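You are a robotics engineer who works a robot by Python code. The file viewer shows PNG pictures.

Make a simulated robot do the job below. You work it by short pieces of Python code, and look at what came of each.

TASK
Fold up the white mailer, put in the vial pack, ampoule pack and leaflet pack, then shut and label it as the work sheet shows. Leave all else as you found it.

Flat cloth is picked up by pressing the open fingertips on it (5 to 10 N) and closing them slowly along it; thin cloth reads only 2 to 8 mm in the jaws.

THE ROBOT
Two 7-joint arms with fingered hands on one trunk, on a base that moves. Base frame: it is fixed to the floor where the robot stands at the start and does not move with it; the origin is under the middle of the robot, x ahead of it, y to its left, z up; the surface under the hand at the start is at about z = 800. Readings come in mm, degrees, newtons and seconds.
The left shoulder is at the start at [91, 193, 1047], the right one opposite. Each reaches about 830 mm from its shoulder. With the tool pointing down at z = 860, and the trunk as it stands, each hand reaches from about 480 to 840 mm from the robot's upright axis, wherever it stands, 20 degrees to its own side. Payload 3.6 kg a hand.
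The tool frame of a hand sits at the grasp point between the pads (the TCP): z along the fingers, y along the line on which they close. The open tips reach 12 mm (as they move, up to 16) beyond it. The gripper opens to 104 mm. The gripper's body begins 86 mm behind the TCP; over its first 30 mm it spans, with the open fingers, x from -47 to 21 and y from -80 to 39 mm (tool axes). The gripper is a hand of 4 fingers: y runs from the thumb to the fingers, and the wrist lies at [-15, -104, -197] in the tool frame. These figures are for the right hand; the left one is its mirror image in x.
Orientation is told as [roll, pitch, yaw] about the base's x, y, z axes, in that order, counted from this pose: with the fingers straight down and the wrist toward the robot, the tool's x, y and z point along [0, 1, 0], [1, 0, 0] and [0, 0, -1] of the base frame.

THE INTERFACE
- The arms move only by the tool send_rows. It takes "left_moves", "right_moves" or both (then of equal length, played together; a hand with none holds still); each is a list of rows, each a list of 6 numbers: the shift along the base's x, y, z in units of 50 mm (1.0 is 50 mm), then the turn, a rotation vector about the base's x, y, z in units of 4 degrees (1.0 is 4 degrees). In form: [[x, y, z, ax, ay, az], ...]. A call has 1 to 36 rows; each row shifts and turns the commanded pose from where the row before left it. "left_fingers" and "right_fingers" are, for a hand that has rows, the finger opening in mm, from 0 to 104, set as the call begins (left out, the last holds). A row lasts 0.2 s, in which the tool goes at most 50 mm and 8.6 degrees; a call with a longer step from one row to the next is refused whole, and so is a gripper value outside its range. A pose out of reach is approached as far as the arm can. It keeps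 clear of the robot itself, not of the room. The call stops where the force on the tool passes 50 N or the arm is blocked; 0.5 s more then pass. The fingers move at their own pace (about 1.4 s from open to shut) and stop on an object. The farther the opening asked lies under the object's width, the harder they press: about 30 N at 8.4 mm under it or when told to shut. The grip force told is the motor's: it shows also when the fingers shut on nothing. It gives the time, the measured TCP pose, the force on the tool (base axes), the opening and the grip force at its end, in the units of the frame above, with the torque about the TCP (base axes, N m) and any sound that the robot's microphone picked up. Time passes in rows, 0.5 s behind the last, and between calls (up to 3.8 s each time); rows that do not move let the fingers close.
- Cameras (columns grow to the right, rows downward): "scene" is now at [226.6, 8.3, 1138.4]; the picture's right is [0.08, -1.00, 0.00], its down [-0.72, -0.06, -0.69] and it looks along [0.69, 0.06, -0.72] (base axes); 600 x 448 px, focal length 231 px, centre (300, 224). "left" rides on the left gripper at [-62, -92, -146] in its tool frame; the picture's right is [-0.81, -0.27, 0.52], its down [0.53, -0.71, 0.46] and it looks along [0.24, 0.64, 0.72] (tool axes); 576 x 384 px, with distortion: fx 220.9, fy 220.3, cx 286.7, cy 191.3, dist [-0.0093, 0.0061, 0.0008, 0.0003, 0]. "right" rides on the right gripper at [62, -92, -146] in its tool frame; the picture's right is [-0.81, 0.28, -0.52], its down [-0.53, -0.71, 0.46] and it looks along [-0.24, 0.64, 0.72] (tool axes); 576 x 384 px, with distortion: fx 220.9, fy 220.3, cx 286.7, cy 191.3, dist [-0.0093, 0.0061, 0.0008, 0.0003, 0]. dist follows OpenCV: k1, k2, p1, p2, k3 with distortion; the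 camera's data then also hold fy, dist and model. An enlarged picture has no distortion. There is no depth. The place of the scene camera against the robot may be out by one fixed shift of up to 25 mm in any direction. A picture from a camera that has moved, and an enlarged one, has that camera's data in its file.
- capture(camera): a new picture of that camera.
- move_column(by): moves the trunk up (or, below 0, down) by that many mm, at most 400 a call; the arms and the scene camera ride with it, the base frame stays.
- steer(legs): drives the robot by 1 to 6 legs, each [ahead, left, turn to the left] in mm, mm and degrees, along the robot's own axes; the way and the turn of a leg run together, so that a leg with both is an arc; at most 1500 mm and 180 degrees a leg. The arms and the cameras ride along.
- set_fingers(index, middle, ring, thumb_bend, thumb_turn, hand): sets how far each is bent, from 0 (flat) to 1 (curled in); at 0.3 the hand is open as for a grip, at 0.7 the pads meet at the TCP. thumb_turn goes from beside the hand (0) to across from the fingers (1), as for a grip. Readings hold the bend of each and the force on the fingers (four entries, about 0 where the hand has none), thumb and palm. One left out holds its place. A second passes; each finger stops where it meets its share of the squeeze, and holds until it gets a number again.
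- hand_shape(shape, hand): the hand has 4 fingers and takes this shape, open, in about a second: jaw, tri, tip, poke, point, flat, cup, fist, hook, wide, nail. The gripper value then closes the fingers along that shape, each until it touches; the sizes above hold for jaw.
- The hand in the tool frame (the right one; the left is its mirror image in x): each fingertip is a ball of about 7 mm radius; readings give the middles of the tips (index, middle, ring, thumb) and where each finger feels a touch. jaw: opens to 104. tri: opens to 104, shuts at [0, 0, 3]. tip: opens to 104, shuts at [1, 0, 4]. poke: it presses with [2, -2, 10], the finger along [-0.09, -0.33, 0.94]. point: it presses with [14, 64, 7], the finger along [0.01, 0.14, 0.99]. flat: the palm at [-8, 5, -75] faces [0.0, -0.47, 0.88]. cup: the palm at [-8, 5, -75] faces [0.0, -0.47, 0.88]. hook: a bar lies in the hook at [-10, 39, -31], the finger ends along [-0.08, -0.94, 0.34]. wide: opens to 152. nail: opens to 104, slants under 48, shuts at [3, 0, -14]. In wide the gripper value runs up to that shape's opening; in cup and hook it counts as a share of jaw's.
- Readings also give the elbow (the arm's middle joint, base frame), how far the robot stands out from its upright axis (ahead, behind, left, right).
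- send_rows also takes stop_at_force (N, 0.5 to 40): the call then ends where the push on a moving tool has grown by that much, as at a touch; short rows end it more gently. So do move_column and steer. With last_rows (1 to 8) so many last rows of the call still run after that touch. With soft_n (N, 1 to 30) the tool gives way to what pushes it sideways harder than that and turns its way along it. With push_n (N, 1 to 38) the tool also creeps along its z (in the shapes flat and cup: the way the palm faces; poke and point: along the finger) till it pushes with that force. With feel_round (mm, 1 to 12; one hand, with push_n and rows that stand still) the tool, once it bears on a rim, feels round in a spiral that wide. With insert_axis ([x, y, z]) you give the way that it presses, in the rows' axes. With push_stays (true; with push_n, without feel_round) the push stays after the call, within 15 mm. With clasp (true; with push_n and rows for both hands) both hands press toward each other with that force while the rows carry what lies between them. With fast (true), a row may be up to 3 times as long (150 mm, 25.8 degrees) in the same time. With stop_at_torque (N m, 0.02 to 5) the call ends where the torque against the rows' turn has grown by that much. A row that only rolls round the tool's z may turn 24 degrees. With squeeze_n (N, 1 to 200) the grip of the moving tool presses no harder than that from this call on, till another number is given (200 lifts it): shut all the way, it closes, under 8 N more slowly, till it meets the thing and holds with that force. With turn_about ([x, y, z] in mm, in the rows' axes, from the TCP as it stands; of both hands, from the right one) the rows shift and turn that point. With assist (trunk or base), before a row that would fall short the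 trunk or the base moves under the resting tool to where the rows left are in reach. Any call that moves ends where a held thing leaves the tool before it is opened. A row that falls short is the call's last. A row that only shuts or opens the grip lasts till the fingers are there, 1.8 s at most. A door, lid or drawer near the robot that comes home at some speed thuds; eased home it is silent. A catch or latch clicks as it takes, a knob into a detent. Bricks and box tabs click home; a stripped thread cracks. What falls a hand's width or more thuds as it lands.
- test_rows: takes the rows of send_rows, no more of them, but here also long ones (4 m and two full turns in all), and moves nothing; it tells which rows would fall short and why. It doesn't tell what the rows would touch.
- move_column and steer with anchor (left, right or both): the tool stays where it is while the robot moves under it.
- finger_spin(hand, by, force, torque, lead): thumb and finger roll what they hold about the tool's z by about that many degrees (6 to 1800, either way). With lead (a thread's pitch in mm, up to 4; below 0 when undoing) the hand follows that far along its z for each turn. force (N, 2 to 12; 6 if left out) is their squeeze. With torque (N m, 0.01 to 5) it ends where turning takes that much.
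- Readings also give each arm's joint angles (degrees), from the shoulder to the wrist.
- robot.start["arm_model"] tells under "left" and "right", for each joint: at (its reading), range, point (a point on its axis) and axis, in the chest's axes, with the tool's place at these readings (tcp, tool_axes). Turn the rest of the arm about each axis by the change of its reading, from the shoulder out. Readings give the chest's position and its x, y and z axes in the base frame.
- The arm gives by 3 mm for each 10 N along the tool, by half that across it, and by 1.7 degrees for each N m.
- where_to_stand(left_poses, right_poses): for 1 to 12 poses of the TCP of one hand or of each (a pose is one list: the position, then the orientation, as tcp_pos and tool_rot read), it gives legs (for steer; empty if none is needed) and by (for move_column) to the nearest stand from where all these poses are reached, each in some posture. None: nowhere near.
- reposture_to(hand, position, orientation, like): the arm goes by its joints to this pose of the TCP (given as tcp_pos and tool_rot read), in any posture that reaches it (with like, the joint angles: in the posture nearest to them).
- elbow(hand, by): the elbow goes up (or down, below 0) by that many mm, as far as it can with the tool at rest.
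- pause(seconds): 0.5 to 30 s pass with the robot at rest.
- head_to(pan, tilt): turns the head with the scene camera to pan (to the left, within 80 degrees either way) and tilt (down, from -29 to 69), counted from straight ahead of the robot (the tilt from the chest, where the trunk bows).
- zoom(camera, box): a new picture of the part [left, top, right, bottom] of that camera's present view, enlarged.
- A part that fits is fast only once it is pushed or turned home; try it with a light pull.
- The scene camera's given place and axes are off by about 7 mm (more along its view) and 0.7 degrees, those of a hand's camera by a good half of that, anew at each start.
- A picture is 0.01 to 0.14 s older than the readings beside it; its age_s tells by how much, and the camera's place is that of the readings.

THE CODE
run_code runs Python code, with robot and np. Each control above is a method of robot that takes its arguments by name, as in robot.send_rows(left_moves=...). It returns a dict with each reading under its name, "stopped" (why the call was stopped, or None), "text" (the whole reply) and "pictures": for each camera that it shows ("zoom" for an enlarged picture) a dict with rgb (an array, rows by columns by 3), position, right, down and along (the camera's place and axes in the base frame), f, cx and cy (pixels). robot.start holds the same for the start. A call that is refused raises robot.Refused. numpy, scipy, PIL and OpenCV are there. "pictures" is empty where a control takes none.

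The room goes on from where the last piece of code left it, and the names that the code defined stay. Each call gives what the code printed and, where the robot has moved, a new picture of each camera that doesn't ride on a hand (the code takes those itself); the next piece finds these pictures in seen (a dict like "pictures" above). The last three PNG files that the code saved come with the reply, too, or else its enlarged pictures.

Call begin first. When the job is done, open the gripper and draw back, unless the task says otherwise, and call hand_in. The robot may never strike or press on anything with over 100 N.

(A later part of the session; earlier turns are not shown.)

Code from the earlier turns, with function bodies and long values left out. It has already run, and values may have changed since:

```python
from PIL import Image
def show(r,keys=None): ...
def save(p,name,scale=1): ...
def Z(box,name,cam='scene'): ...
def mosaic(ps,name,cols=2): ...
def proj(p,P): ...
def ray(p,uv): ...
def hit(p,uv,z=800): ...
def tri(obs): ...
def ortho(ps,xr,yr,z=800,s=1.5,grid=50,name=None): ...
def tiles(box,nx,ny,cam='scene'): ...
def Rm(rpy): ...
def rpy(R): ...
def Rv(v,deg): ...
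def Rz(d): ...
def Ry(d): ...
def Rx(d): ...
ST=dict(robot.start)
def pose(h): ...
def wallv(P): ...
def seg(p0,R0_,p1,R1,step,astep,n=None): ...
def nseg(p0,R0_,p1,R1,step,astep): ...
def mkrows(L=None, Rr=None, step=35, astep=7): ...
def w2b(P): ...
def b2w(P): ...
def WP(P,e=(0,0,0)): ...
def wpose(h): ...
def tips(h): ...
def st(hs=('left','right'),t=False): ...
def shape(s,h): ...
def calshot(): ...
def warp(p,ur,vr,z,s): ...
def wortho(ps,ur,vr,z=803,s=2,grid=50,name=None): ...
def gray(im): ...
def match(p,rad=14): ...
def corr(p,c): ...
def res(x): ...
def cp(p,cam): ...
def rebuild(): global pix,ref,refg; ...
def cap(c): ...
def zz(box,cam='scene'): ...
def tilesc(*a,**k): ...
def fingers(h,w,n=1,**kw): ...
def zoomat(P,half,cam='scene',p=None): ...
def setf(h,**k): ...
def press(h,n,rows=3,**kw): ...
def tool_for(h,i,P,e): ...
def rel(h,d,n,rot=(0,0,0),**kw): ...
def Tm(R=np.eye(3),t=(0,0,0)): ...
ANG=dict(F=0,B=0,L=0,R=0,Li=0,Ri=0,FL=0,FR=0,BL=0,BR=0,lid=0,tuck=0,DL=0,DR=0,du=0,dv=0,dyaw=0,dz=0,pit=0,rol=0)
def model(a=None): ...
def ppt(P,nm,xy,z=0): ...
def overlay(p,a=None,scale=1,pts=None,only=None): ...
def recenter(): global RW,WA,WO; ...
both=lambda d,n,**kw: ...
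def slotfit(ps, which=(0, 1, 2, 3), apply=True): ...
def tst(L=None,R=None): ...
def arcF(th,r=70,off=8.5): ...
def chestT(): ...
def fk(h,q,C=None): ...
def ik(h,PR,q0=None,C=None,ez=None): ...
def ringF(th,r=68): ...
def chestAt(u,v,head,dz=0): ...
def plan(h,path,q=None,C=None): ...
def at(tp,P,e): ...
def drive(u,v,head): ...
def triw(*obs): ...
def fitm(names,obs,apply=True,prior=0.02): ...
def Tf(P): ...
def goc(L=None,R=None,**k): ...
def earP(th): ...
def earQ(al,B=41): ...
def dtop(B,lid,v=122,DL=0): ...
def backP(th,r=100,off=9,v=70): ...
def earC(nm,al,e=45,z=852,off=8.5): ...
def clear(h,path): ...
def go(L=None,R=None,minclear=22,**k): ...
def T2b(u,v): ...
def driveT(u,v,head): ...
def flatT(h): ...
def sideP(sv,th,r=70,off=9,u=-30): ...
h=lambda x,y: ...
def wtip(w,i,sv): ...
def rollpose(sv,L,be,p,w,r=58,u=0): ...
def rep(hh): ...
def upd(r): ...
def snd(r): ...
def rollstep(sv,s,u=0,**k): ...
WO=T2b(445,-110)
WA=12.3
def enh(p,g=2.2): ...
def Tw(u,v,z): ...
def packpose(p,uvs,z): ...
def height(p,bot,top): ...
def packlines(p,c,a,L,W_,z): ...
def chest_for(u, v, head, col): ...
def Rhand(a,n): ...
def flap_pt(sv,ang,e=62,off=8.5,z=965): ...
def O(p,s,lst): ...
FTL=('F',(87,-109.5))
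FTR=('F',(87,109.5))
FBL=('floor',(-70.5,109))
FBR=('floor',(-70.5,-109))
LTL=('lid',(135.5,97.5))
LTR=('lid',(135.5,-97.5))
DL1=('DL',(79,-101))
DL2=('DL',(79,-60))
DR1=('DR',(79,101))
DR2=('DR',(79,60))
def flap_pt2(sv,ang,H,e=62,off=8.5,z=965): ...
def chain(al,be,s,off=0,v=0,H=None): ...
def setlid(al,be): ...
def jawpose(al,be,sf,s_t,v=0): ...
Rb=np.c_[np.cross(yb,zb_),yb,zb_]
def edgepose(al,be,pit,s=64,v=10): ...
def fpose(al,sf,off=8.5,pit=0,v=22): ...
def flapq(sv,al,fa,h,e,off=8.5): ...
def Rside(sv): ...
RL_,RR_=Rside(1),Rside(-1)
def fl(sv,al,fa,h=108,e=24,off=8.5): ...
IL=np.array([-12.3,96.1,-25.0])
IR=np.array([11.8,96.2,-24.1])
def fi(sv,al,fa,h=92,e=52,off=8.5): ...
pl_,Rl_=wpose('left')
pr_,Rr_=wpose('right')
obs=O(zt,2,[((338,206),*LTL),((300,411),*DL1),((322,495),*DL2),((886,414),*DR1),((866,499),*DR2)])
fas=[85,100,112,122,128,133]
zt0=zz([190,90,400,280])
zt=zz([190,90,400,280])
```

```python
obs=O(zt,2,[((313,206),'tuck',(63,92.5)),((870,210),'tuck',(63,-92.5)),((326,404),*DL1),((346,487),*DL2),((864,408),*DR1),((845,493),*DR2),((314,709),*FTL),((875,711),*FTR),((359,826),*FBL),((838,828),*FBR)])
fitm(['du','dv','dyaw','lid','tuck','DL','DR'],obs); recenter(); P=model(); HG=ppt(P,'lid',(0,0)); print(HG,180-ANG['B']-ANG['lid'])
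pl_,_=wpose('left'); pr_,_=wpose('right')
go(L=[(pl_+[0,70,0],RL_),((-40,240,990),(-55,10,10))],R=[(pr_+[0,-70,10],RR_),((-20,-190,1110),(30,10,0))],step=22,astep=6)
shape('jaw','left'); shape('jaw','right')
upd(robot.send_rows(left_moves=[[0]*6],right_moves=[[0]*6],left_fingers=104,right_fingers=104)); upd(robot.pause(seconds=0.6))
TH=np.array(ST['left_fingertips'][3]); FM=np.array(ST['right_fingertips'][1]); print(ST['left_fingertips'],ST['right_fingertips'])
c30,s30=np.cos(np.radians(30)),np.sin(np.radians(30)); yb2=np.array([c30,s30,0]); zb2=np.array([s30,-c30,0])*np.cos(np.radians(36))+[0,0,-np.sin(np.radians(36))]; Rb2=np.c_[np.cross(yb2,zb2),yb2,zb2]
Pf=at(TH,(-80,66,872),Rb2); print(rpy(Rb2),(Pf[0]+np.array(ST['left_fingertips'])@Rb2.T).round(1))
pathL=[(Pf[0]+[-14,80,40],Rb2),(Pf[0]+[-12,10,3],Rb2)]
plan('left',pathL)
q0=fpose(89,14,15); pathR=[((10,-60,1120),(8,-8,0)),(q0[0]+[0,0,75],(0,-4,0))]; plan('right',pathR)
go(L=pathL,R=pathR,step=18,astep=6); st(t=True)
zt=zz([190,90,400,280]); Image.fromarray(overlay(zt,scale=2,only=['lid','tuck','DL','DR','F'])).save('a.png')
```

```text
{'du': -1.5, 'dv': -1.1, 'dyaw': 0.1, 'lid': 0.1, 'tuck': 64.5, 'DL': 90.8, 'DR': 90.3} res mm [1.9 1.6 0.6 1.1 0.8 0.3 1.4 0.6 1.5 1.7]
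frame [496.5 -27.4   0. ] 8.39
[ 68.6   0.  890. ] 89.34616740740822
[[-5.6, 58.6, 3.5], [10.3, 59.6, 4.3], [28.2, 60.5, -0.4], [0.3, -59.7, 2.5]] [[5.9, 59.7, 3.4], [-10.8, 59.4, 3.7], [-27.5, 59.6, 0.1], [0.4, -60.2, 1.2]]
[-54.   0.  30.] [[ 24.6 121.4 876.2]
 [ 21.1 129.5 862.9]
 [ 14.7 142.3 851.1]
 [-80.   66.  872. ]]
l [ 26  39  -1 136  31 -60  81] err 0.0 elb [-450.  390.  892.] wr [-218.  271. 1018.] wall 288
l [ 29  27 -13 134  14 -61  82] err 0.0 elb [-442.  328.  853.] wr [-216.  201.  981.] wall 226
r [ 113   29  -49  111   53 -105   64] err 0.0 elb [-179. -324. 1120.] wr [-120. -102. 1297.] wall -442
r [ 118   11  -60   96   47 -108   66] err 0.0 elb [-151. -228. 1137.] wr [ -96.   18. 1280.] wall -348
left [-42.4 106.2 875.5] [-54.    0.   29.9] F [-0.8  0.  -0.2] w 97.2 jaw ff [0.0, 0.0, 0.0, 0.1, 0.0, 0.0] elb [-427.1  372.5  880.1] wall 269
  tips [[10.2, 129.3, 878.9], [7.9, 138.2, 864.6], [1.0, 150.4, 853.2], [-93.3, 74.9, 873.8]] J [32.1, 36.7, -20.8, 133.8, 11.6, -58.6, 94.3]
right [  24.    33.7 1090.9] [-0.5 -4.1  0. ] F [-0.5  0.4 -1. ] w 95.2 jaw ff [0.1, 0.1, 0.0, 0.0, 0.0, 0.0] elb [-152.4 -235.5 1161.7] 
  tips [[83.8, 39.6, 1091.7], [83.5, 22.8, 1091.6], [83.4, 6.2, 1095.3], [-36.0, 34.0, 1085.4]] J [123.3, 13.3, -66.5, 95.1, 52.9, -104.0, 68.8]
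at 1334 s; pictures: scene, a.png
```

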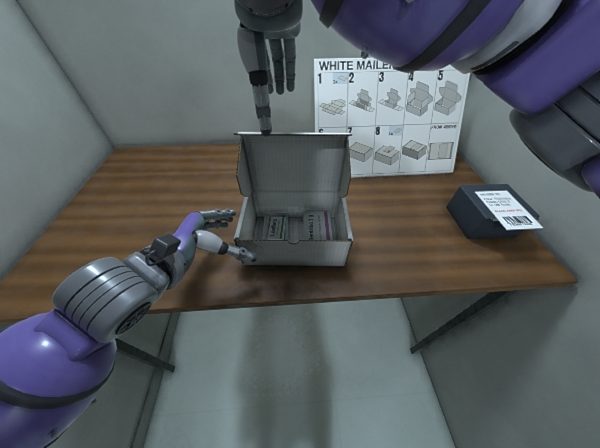

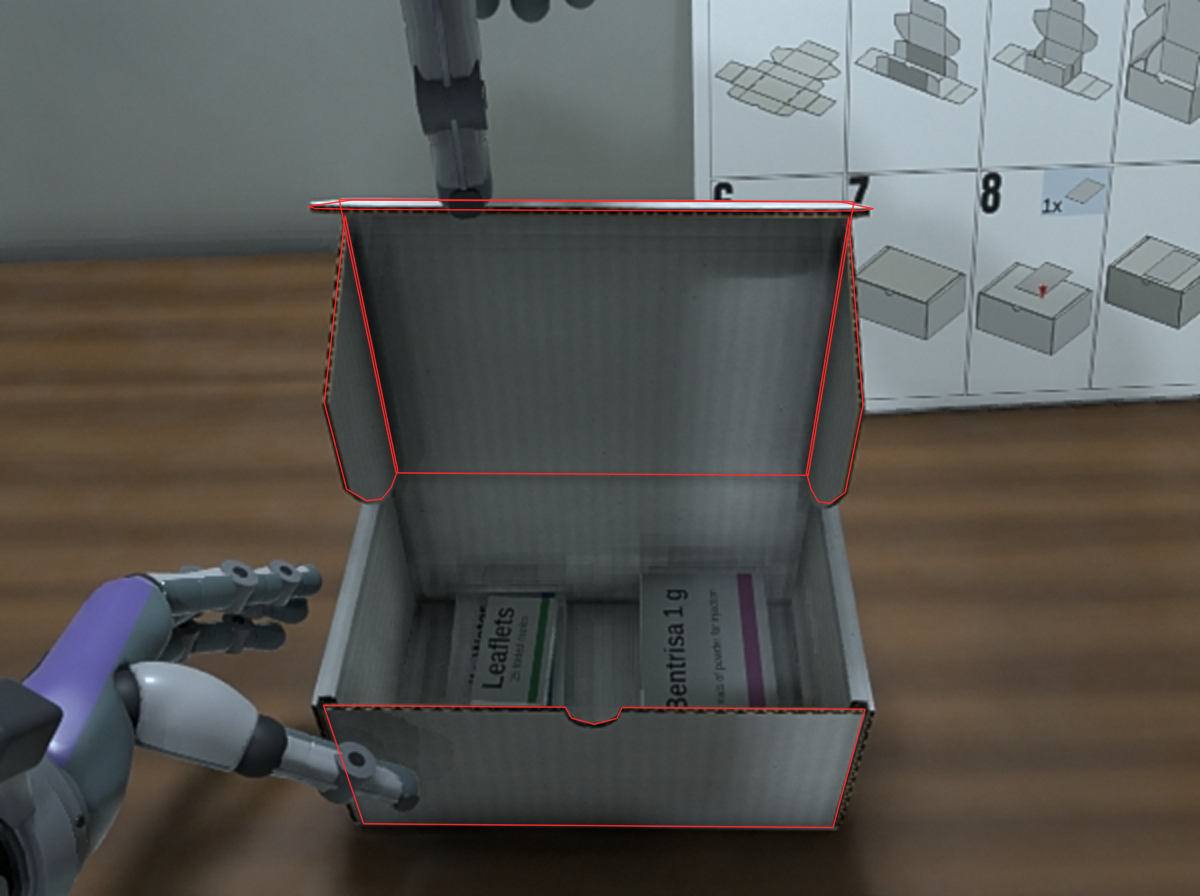

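```python
goc(L=(Pf[0]+[0,-1,0],Rb2),step=4,stop_at_force=2); st(['left'],True)
q0=fpose(89.3,14,15,v=42)
goc(R=[(q0[0]+[0,0,50],(0,-2,0)),q0],step=8,astep=4,stop_at_force=3); st(['right'],True)
if not ST['stopped']:
    go(R=[fpose(al,14+(89-al)*0.28,v=42) for al in (89,84,79,74,69,65)],step=5,stop_at_force=7); st()
a_=setlid(65,65)
zt=zz([190,90,400,280]); pl=cap('left'); pr=cap('right')
mosaic([overlay(pl,a_,only=['lid','tuck','DL','DR','L']),overlay(pr,a_,only=['lid','tuck','DL','DR','R'])],'b'); Image.fromarray(overlay(zt,a_,scale=2,only=['lid','tuck','DL','DR','F'])).save('a.png')
```

```text
left [-29.2  97.3 874. ] [-53.9  -0.1  30.1] F [0.8 1.  0.6] w 97.2 jaw ff [0.0, 0.1, 0.0, 0.0, 0.0, 0.0] elb [-415.1  360.7  874. ] wall 256
  tips [[23.3, 120.5, 877.4], [21.1, 129.5, 863.2], [14.1, 141.7, 851.9], [-79.9, 65.8, 872.2]] J [35.0, 34.3, -22.7, 131.0, 11.0, -59.0, 93.3]
right [  22.6   52.3 1015.2] [-0.1  0.   0. ] F [-0.2 -0.2 -0.2] w 95.2 jaw ff [0.2, 0.0, 0.0, 0.1, 0.0, 0.0] elb [-153.7 -237.  1143.1] 
  tips [[81.8, 57.9, 1013.6], [82.0, 41.5, 1011.5], [82.2, 24.8, 1015.1], [-37.6, 52.7, 1014.0]] J [121.7, 13.3, -77.0, 94.5, 55.4, -95.5, 75.2]
left [-29.1  97.8 873.5] [-54.   -0.1  30. ] F [-0.8 -0.3 -0.6] w 96.2 jaw ff [0.1, 0.1, 0.1, 0.0, 1.0, 0.0] elb [-415.3  357.9  877.9] wall 253
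right [ -32.8   53.1 1001.8] [ 0.1 -0.5  0.1] F [2.6 0.4 1.2] w 93.9 jaw ff [2.1, 0.1, 0.0, 0.0, 0.0, 0.0] elb [-156.4 -243.7 1137.3]
at 1345 s; pictures: scene, b.png, a.png
```

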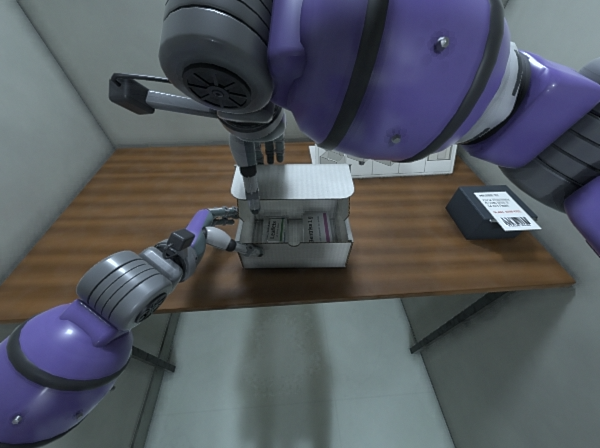

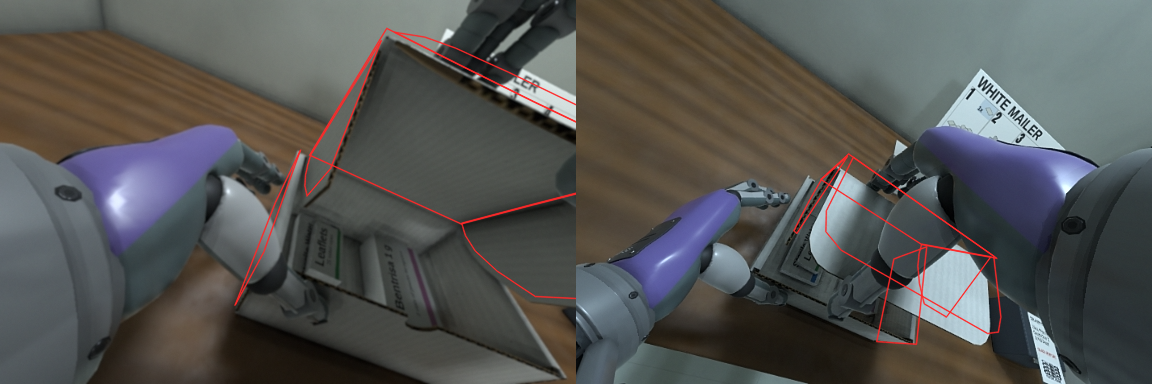

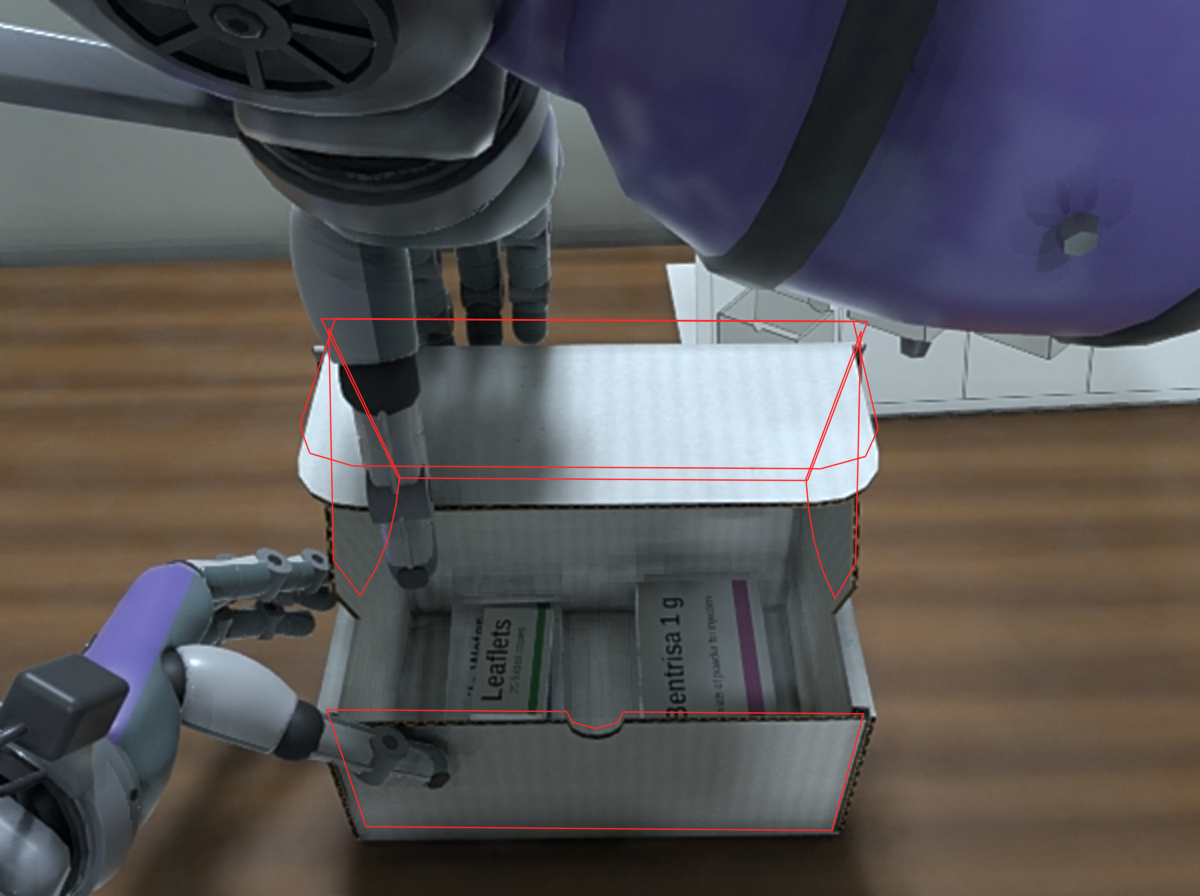

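```python
HG=HG+[-3,0,0]
go(R=[fpose(al,14+(89-al)*0.28,v=42) for al in (61,57,53,49,45,42)],step=5,stop_at_force=7); st(t=True)
a_=setlid(41,65); a_['du']=-3
zt=zz([190,110,400,300]); pl=cap('left'); pr=cap('right')
mosaic([overlay(pl,a_,only=['lid','tuck','DL','DR','L']),overlay(pr,a_,only=['lid','tuck','DL','DR','R'])],'b'); save(zt,'a',2)
```

```text
left [-29.2  97.5 874.3] [-54.1  -0.3  30. ] F [-1.7 -0.8 -1. ] w 92.2 jaw ff [0.1, 0.0, 0.0, 0.1, 1.3, 0.1] elb [-413.9  361.9  875.7] wall 257
  tips [[23.4, 120.6, 878.0], [21.2, 129.6, 863.7], [14.3, 141.8, 852.3], [-78.0, 68.4, 873.6]] J [34.7, 34.4, -22.8, 130.7, 10.7, -58.3, 93.5]
right [-67.5  52.4 973.9] [0.2 0.  0. ] F [ 0.2 -0.1  1.8] w 94.7 jaw ff [1.9, 0.0, 0.0, 0.0, 0.0, 0.1] elb [-156.4 -250.2 1137.5] 
  tips [[-17.7, 58.5, 968.8], [-8.1, 41.6, 970.2], [-7.9, 24.9, 973.7], [-127.7, 52.8, 972.7]] J [119.5, 16.0, -82.7, 115.2, 55.1, -100.9, 93.4]
at 1350 s; pictures: scene, b.png, a.png
```

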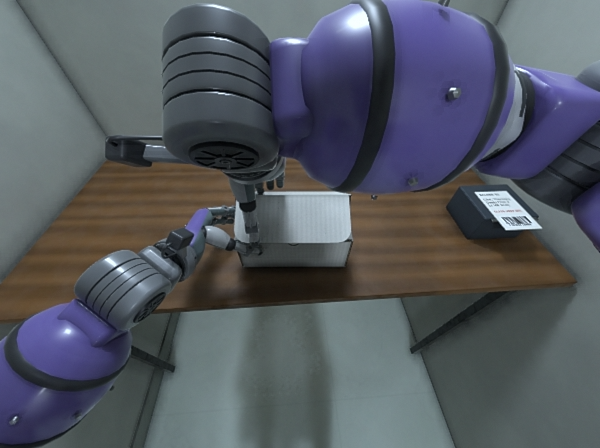

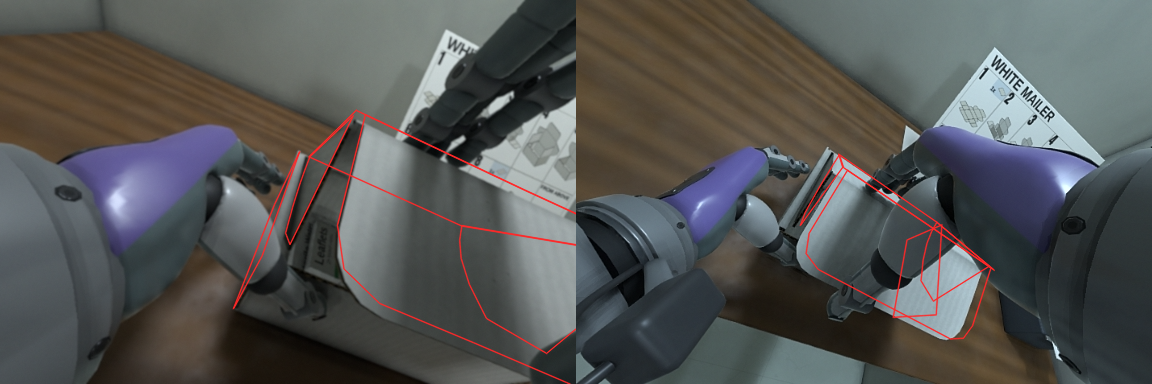

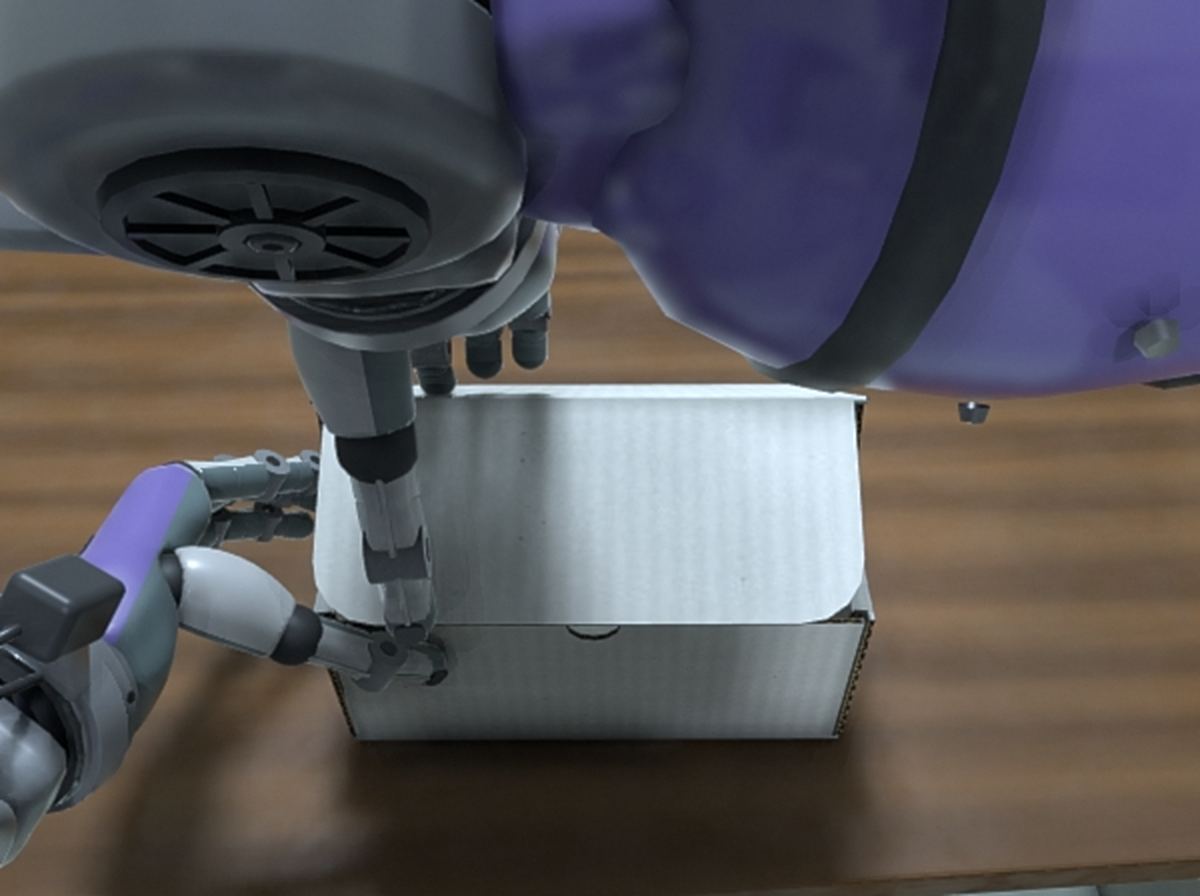

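```python
zl=zz([230,80,500,330],'left'); zr=zz([190,120,440,360],'right'); save(zl,'a',2); save(zr,'b',2)
```

```text
at 1352 s; pictures: a.png, b.png
```

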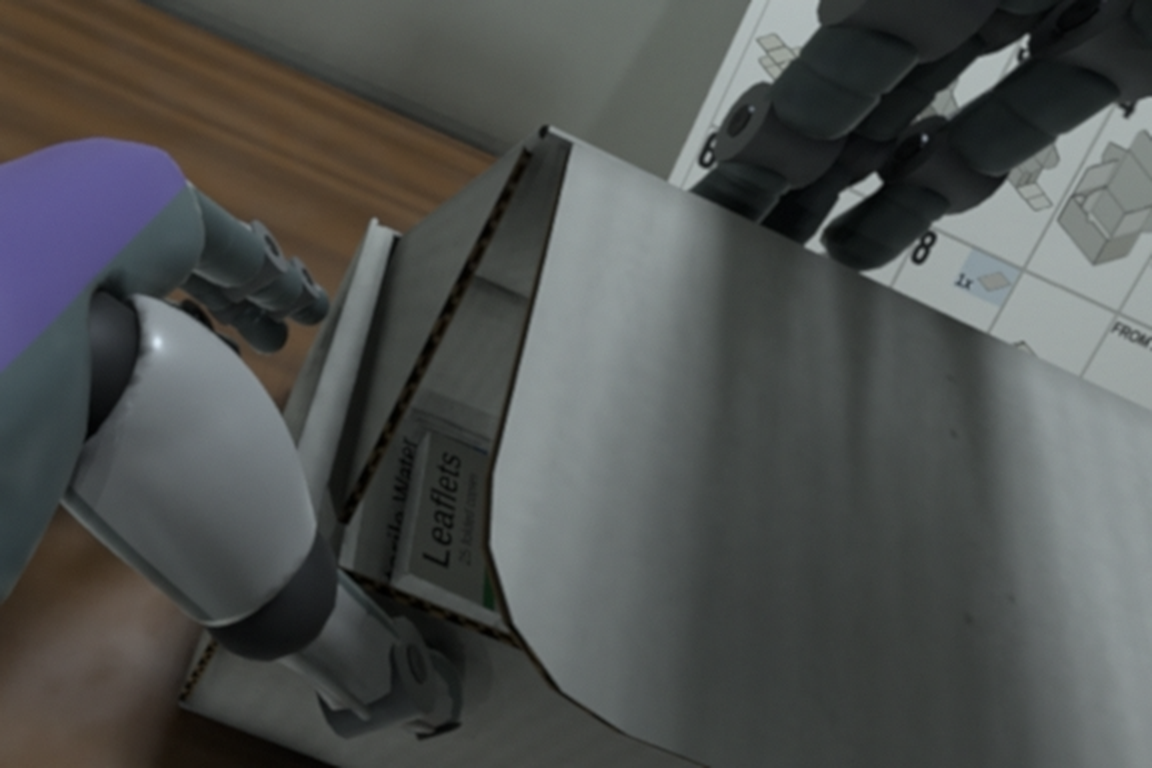

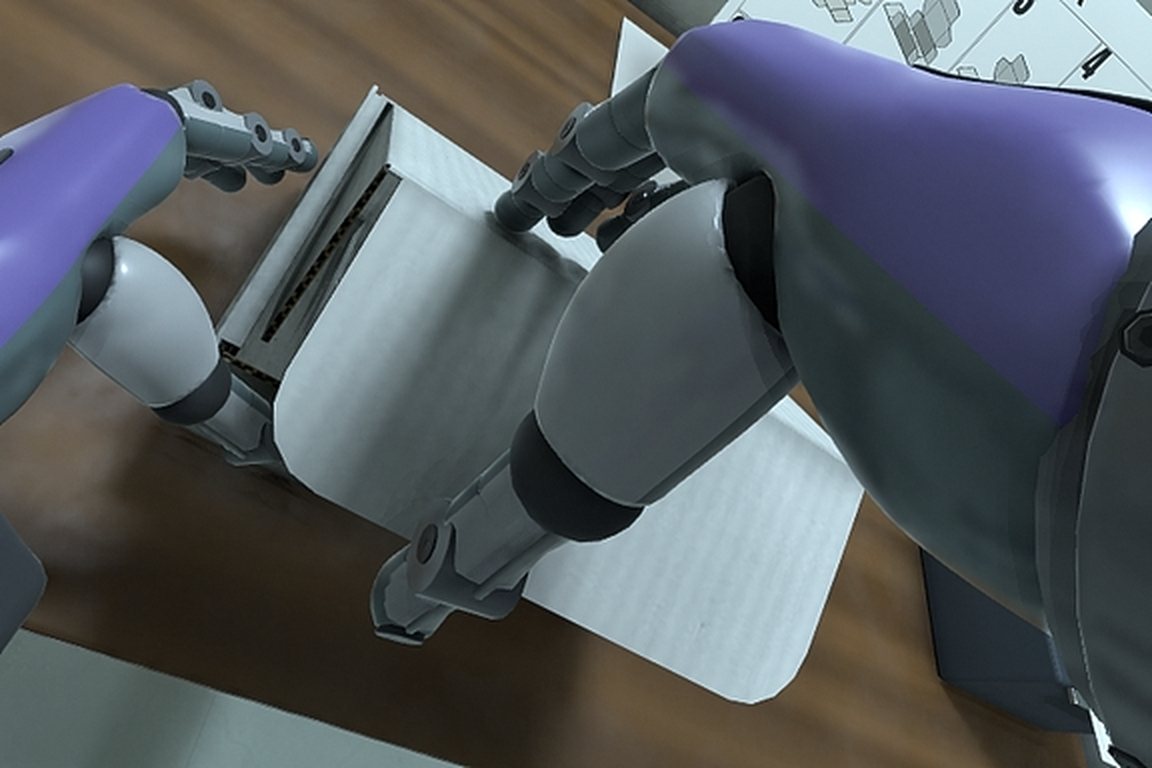

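```python
obs=O(zl,2,[((545,130),*LTL),((494,465),'tuck',(61,92.5)),((625,733),'tuck',(81,72)),((345,521),*DL1),((179,704),*FBL),((374,220),'L',(88,-70.5)),((400,236),'lid',(0,97.5))])
obs+=O(zr,2,[((387,166),*LTL),((282,378),'tuck',(61,92.5)),((318,495),'tuck',(81,72)),((266,339),*DL1),((376,87),'L',(88,-70.5)),((392,104),'lid',(0,97.5)),((722,697),'tuck',(81,-72))])
obs+=O(zt,2,[((866,398),*LTR),((355,738),*FBL),((838,738),*FBR),((876,620),*FTR),((864,575),'tuck',(61,-92.5)),((314,575),'tuck',(61,92.5))])
fitm(['du','dv','dyaw','B','lid','tuck','DL'],obs); recenter(); P=model(); HG=ppt(P,'lid',(0,0)); al0=180-ANG['B']-ANG['lid']; print(HG,al0)
print('index tip',tips('right')[0],'lid pt',chain(al0,65,-20,8.5),'tuck tip',chain(al0,65,81))
print(triw((zl,np.array([625,733])/2),(zr,np.array([318,495])/2)),triw((zl,np.array([545,130])/2),(zr,np.array([387,166])/2)))
for al,be in [(38,65),(38,85),(37,100),(37,110),(33,110),(30,108),(26,106)]: print(al,be,jawpose(al,be,25,48,52),'tip',chain(al,be,81).round(1),'thumb',chain(al,be,48,8.5).round(1))
```

```text
{'du': -2.1, 'dv': 1.8, 'dyaw': 0.8, 'B': 91.5, 'lid': 49.8, 'tuck': 67.6, 'DL': 89.3} res mm [2.4 7.2 6.8 4.6 2.4 1.9 1.2 4.6 3.5 1.6 2.1 3.9 5.5 4.6 0.3 0.9 0.4 1.5 1.9 1.2]
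frame [494.1 -25.9   0. ] 9.14
[ 67.2   0.  890. ] 38.68682860203218
index tip [-14.9  56.9 968.8] lid pt [-17.7   0.  968.8] tuck tip [-111.2    0.   938.8]
(array([-115.9,   77.3,  952.4]), array([0.3, 0.3])) (array([-44.3,  99.3, 977.2]), array([2.9, 2.9]))
38 65 ((array([-50.7,  52. , 965.4]), (0, np.float64(-4.414528273149924), 0)), np.float64(57.77355678150994)) tip [-111.8    0.   936.6] thumb [-86.2   0.  959.2]
38 85 ((array([-47.7,  52. , 957.7]), (0, np.float64(-17.883746950284024), 0)), np.float64(53.1294078485666)) tip [-94.8   0.  914.2] thumb [-78.5   0.  944.1]
37 100 ((array([-44.9,  52. , 951. ]), (0, np.float64(-29.37878281157881), 0)), np.float64(48.48186102190286)) tip [-77.8   0.  899.3] thumb [-70.4   0.  932.6]
37 110 ((array([-41.7,  52. , 948.5]), (0, np.float64(-36.65794821761526), 0)), np.float64(44.891698134153515)) tip [-64.7   0.  894.1] thumb [-63.2   0.  928.1]
33 110 ((array([-45.5,  52. , 940.8]), (0, np.float64(-40.657948217615456), 0)), np.float64(44.89169813415368)) tip [-64.7   0.  884.8] thumb [-65.5   0.  918.9]
30 108 ((array([-48.7,  52. , 935.2]), (0, np.float64(-42.179922221585436), 0)), np.float64(45.63868967297652)) tip [-67.    0.  878.5] thumb [-68.4   0.  912.5]
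26 106 ((array([-52.3,  52. , 927.3]), (0, np.float64(-44.71361416033889), 0)), np.float64(46.37156374166748)) tip [-68.7   0.  869.6] thumb [-71.3   0.  903.6]
at 1352 s; pictures: none, as the robot has not moved
```

```python
def jaw2(al,be,sf=22,s_t=48,v=52,gap=0):
    f=chain(al,be,-sf,8.5,v); t=chain(al,be,s_t,8.5+gap,v); d=f-t; pit=-np.degrees(np.arctan2(d[2],d[0])); w=np.linalg.norm(d)-14
    return ((f+t)/2-Rm((0,pit,0))[:,2]*3.5,(0,pit,0)),w
f0=chain(40,67,-22,8.5,52)
pe,we=jaw2(40,68); print(pe,we)
for w,fr in zip((92,82,73,65,we),(0.2,0.4,0.6,0.8,1)):
    e=(0,pe[1][1]*fr,0); go(R=at((0,w/2+7,3.6),f0,e),step=6,right_fingers=float(w),test=False)
st(['right'],True)
for be in (77,86):
    p_,w=jaw2(40,be); go(R=p_,step=4,astep=3,right_fingers=float(w),stop_at_force=7)
st(t=True)
a_=setlid(40,86)
pl=cap('left'); pr=cap('right')
mosaic([overlay(pl,a_,only=['lid','tuck','DL','F','L']),overlay(pr,a_,only=['lid','tuck','DL','F','L'])],'b')
```

```text
(array([-49. ,  52. , 969.2]), (0, np.float64(-6.148596354353575), 0)) 55.08608586018087
right [-49.7  52.3 968.3] [ 0.2 -6.2 -0.4] F [0.  0.2 0.5] w 95.0 jaw ff [0.6, 0.0, 0.1, 0.1, 0.5, 0.1] elb [-154.9 -252.  1132.7] 
  tips [[1.6, 58.1, 968.7], [4.6, 41.1, 969.1], [-0.0, 23.7, 973.8], [-93.5, 53.2, 958.3]] J [119.1, 16.2, -85.6, 116.3, 47.7, -99.6, 94.4]
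STOPPED stopped in row 3 (right hand): the held thing left the tool; the commanded pose is now the measured one
left [-25.4  96.1 874.3] [-54.2  -0.2  29.4] F [ 0.7 -0.6  0.8] w 102.0 jaw ff [0.1, 0.0, 0.0, 0.1, 0.1, 0.0] elb [-407.   365.5  875.7] wall 257
  tips [[27.4, 118.7, 877.9], [25.3, 127.6, 863.6], [18.5, 139.9, 852.2], [-76.2, 65.5, 872.3]] J [34.7, 34.4, -22.8, 130.7, 10.7, -58.4, 93.5]
right [-46.7  52.1 963.3] [  0.  -18.4  -0. ] F [-0.3  0.   1.1] w 93.6 jaw ff [0.0, 0.1, 0.1, 0.1, 0.8, 0.1] elb [-156.1 -247.7 1125.1] 
  tips [[-0.4, 57.5, 972.3], [5.0, 41.5, 975.7], [-0.2, 23.5, 978.9], [-87.2, 52.3, 944.4]] J [118.2, 15.7, -92.0, 122.6, 32.6, -102.6, 100.2]
at 1360 s; pictures: scene, b.png
```

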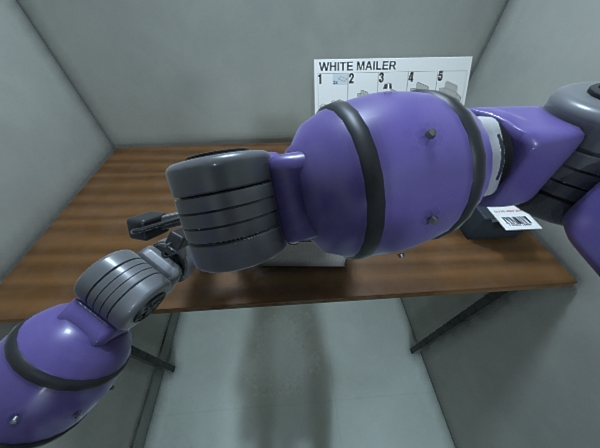

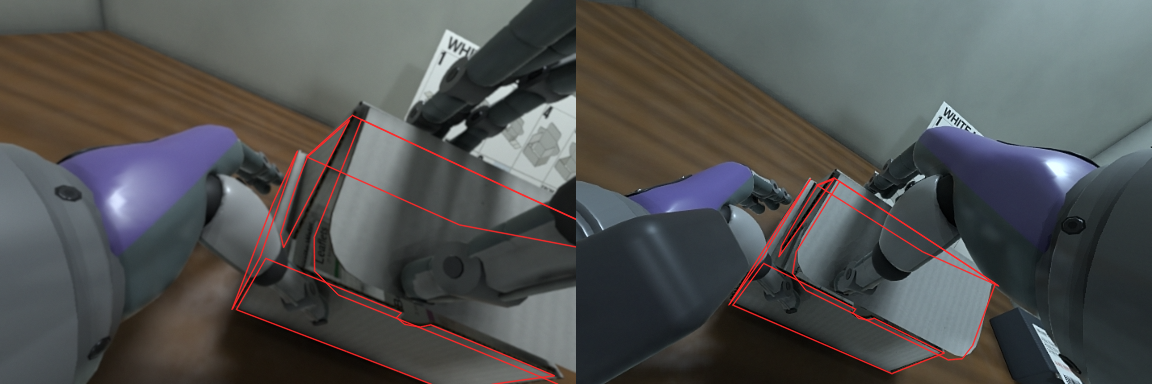

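```python
fingers('right',80,n=2); st(['right'],True)
pl_,Rl_=wpose('left')
IT=np.array([-5.6,58.6,3.5]); Pb=at(IT,(78,72,858),Rb)
path=[(pl_+[-12,25,5],Rl_),(pl_+[-5,90,25],Rl_),(Pb[0]+[14,80,35],Rb),(Pb[0]+[12,10,4],Rb)]
plan('left',path)
go(L=path,step=18,astep=6); 
goc(L=Pb,step=4,stop_at_force=2); st(t=True)
pl=cap('left'); pr=cap('right'); a_=setlid(46,80)
mosaic([overlay(pl,a_,only=['lid','tuck','DL','F','L']),overlay(pr,a_,only=['lid','tuck','DL','F','L'])],'b')
zl=zz([240,100,576,384],'left'); save(zl,'a',2); zr=zz([150,130,450,384],'right'); save(zr,'c',2)
```

```text
STOPPED stopped in row 2 (right hand): the held thing left the tool; the commanded pose is now the measured one
right [-46.2  51.6 963.4] [  0.1 -18.9  -0. ] F [ 0.4 -0.1  0.5] w 88.7 jaw ff [0.2, 0.0, 0.0, 0.1, 0.6, 0.1] elb [-156.2 -248.7 1124.7] 
  tips [[-2.6, 56.6, 970.4], [4.6, 40.8, 975.1], [-0.5, 23.4, 979.1], [-85.2, 51.7, 945.6]] J [118.2, 15.8, -92.2, 122.9, 32.1, -102.7, 100.4]
l [ 31  39 -19 134  14 -57  94] err 0.0 elb [-425.  389.  888.] wr [-211.  217.  982.] wall 281
l [ 26  51  -8 132  27 -49  93] err 0.0 elb [-438.  440.  935.] wr [-204.  282. 1002.] wall 333
l [ 65  29  -4  75  84 -84   1] err 0.1 elb [-274.  345.  927.] wr [   5.  372. 1000.] wall 230
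l [ 62  23  -9  79  78 -78   4] err 0.0 elb [-279.  313.  904.] wr [  3. 302. 969.] wall 198
STOPPED stopped in row 11 (right hand): the held thing left the tool; the commanded pose is now the measured one
left [ 25.6  98.5 854.5] [-52.2  -0.2 -21.6] F [-1.3  1.   0.4] w 101.4 jaw ff [0.9, 0.1, 0.0, 0.0, 0.1, 0.0] elb [-283.5  381.3  951.1] wall 267
  tips [[76.3, 71.5, 857.9], [82.1, 79.2, 843.9], [87.5, 92.6, 833.0], [-30.2, 118.7, 852.4]] J [67.6, 39.9, -36.5, 83.1, 99.0, -55.8, 6.7]
right [-45.7  50.5 962.7] [  0.1 -18.9  -0. ] F [ 0.7 -0.8  1.1] w 82.6 jaw ff [0.3, 0.0, 0.0, 0.0, 0.5, 0.1] elb [-156.2 -249.2 1126.4] 
  tips [[-0.2, 57.2, 974.6], [-0.2, 39.4, 974.1], [-1.5, 22.3, 978.2], [-90.5, 50.3, 944.2]] J [118.3, 15.8, -92.2, 123.0, 32.2, -102.8, 100.4]
at 1369 s; pictures: scene, b.png, a.png, c.png
```

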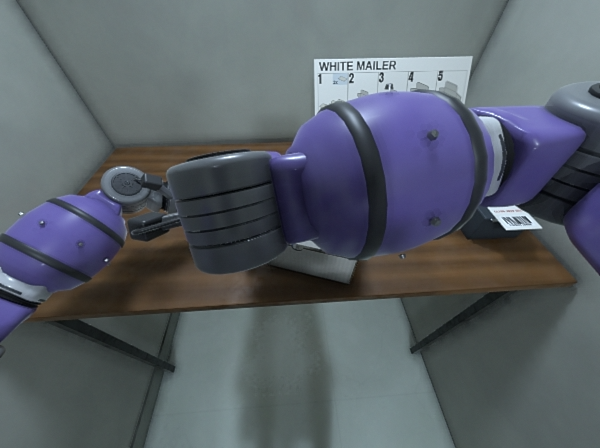

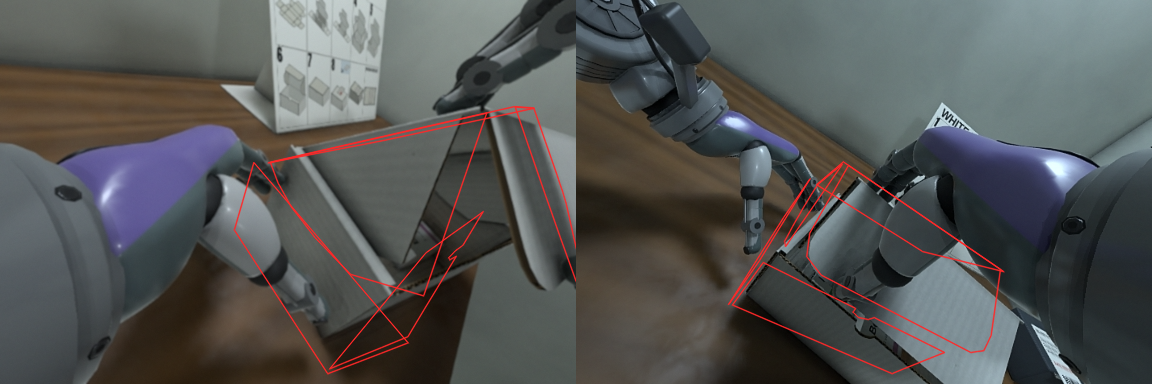

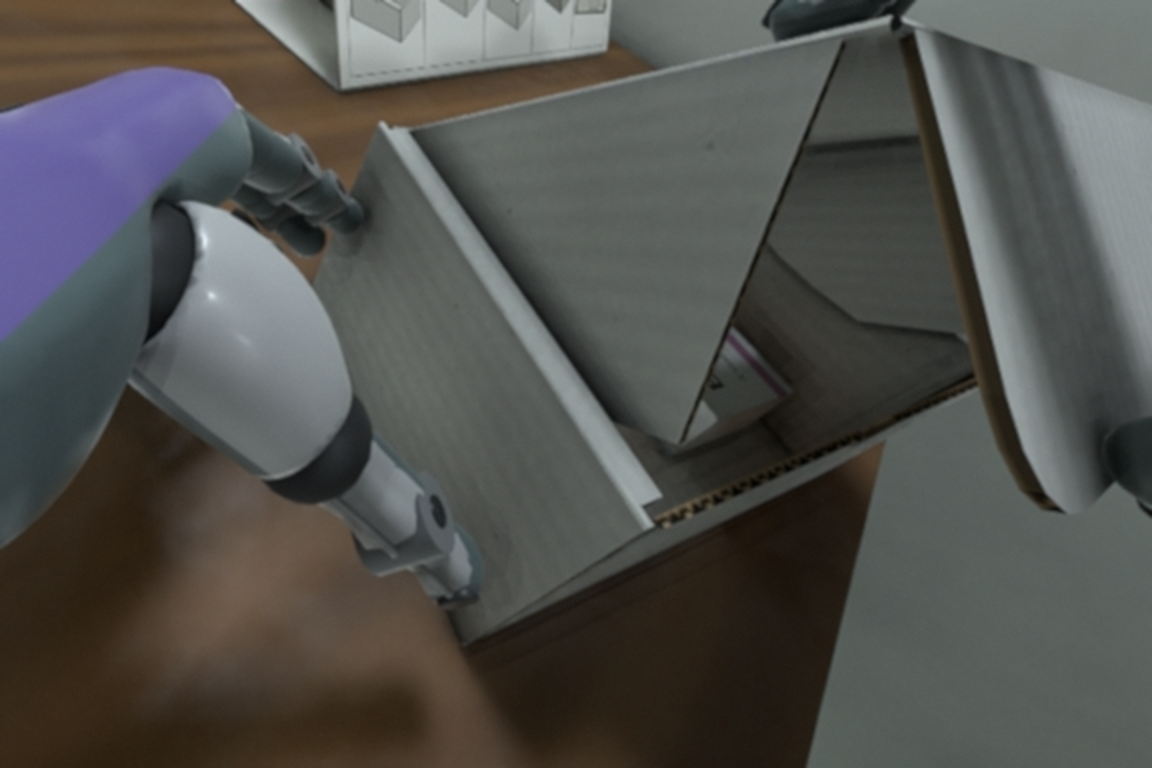

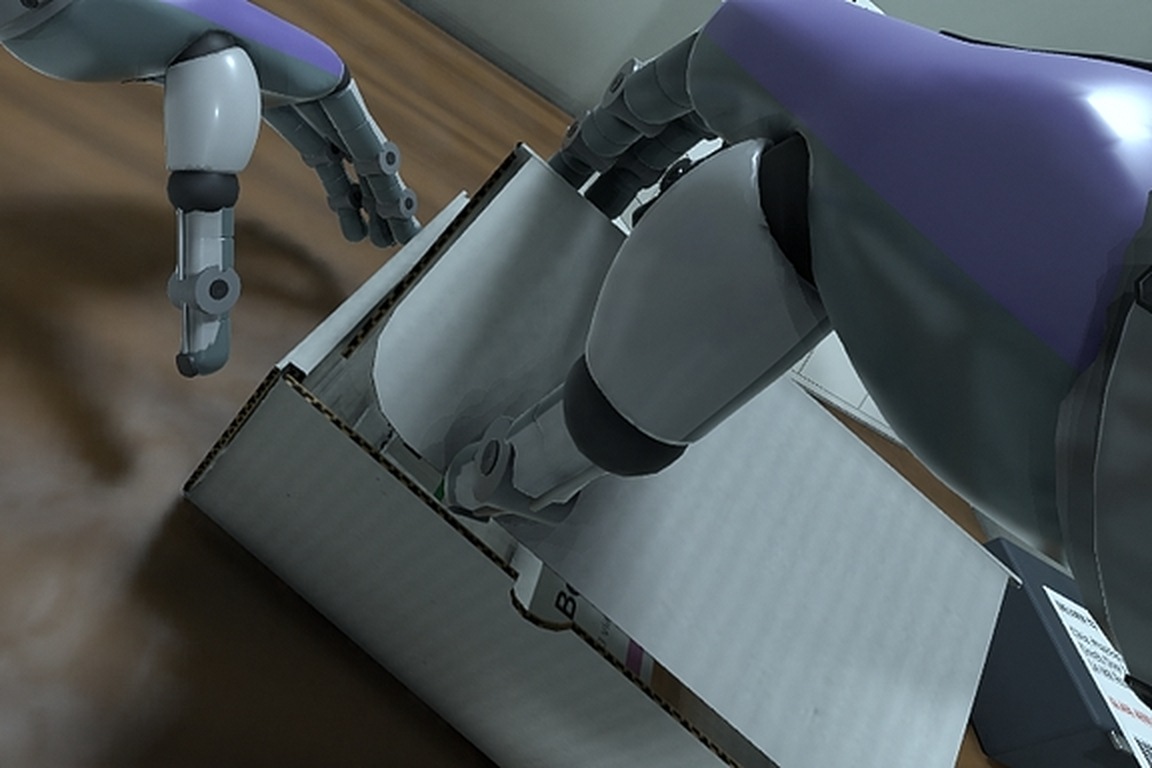

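```python
ANG.update(dyaw=-15,lid=44,tuck=72)
obs=O(zl,2,[((896,21),*LTL),((681,442),*DL1),((654,527),*FTL),((466,645),*FBL),((383,123),'L',(88,-70.5)),((412,129),'lid',(0,97.5))])
obs+=O(zr,2,[((522,146),*LTL),((381,335),'tuck',(61,92.5)),((418,455),'tuck',(81,72)),((346,355),*DL1),((466,192),'L',(88,-70.5)),((276,366),*FTL),((183,494),*FBL),((1022,582),*LTR),((516,577),'F',(87,-11)),((574,624),'F',(87,11))])
fitm(['du','dv','dyaw','lid','tuck','DL'],obs); recenter(); P=model(); HG=ppt(P,'lid',(0,0)); al0=180-ANG['B']-ANG['lid']; print(HG,al0,'box T',Tf(WO),WA-12); st(t=True)
mosaic([overlay(zl,only=['lid','tuck','DL','F','L']),overlay(zr,only=['lid','tuck','DL','F','L'])],'b')
```

```text
{'du': -13.6, 'dv': -24.8, 'dyaw': -15.0, 'lid': 46.4, 'tuck': 76.4, 'DL': 89.9} res mm [3.1 3.9 4.  3.  3.  2.3 1.2 4.5 3.8 0.9 1.8 2.2 1.5 4.6 4.4 3.4]
frame [484.6 -52.6   0. ] -5.84
[ 67.2   0.  890. ] 42.0701527299214 box T [ 463.1 -152.2] -17.835150678598723
left [  6.  129.2 854.5] [-52.2  -0.2  -6.7] F [-1.5  0.7  0.4] w 101.4 jaw ff [0.9, 0.1, 0.0, 0.0, 0.1, 0.0] elb [-365.7  322.5  951.1] wall 267
  tips [[61.9, 116.3, 857.9], [65.5, 125.2, 843.9], [67.4, 139.5, 833.0], [-53.1, 134.4, 852.4]] J [67.6, 39.9, -36.5, 83.1, 99.0, -55.8, 6.7]
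right [-50.5  64.5 962.7] [  0.1 -18.9  14.9] F [ 0.9 -0.6  1.1] w 82.6 jaw ff [0.3, 0.0, 0.0, 0.0, 0.5, 0.1] elb [ -79.9 -253.6 1126.4] 
  tips [[-8.3, 82.7, 974.6], [-3.6, 65.5, 974.1], [-0.5, 48.6, 978.2], [-93.7, 52.7, 944.2]] J [118.3, 15.8, -92.2, 123.0, 32.2, -102.8, 100.4]
at 1369 s; pictures: b.png
```

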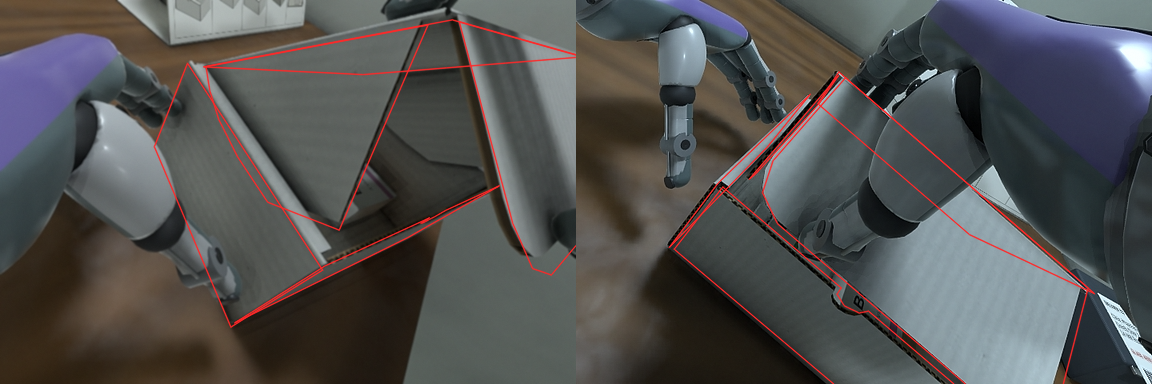

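```python
def gos(L=None,R=None,**k):
    r=go(L=L,R=R,**k)
    if r['stopped']: raise RuntimeError('stopped: '+r['stopped'])
    return r
r=rel('left',(5,45,10),4); print(r['stopped'])
for i in range(3):
    p,R_=wpose('right'); r=go(R=((-35,62,1075),R_),step=8,right_fingers=90)
    if not r['stopped']: break
st()
gos(R=[((-20,-40,1090),(0,-15,25)),((-10,-170,1040),(0,-10,55))],step=22); st(['right'])
zt=zz([210,110,420,290]); save(zt,'a',2)
```

```text
None
left [  9.1 174.  866.7] [-52.2  -0.3  -6.8] F [ 0.7 -0.6  0.7] w 101.4 jaw ff [0.1, 0.1, 0.0, 0.1, 0.1, 0.1] elb [-360.8  331.8  960.5] wall 274
right [ -36.7   62.2 1076.5] [  0.  -18.9  15. ] F [ 0.1 -0.1 -0.1] w 90.8 jaw ff [0.0, 0.0, 0.0, 0.0, 0.1, 0.0] elb [ -85.3 -261.1 1200. ] 
right [ -10.9 -170.6 1039.9] [  0.  -10.1  54.8] F [0.3 0.3 0. ] w 90.8 jaw ff [0.0, 0.0, 0.1, 0.0, 0.1, 0.0] elb [-214.8 -533.  1141.9]
at 1377 s; pictures: scene, a.png
```

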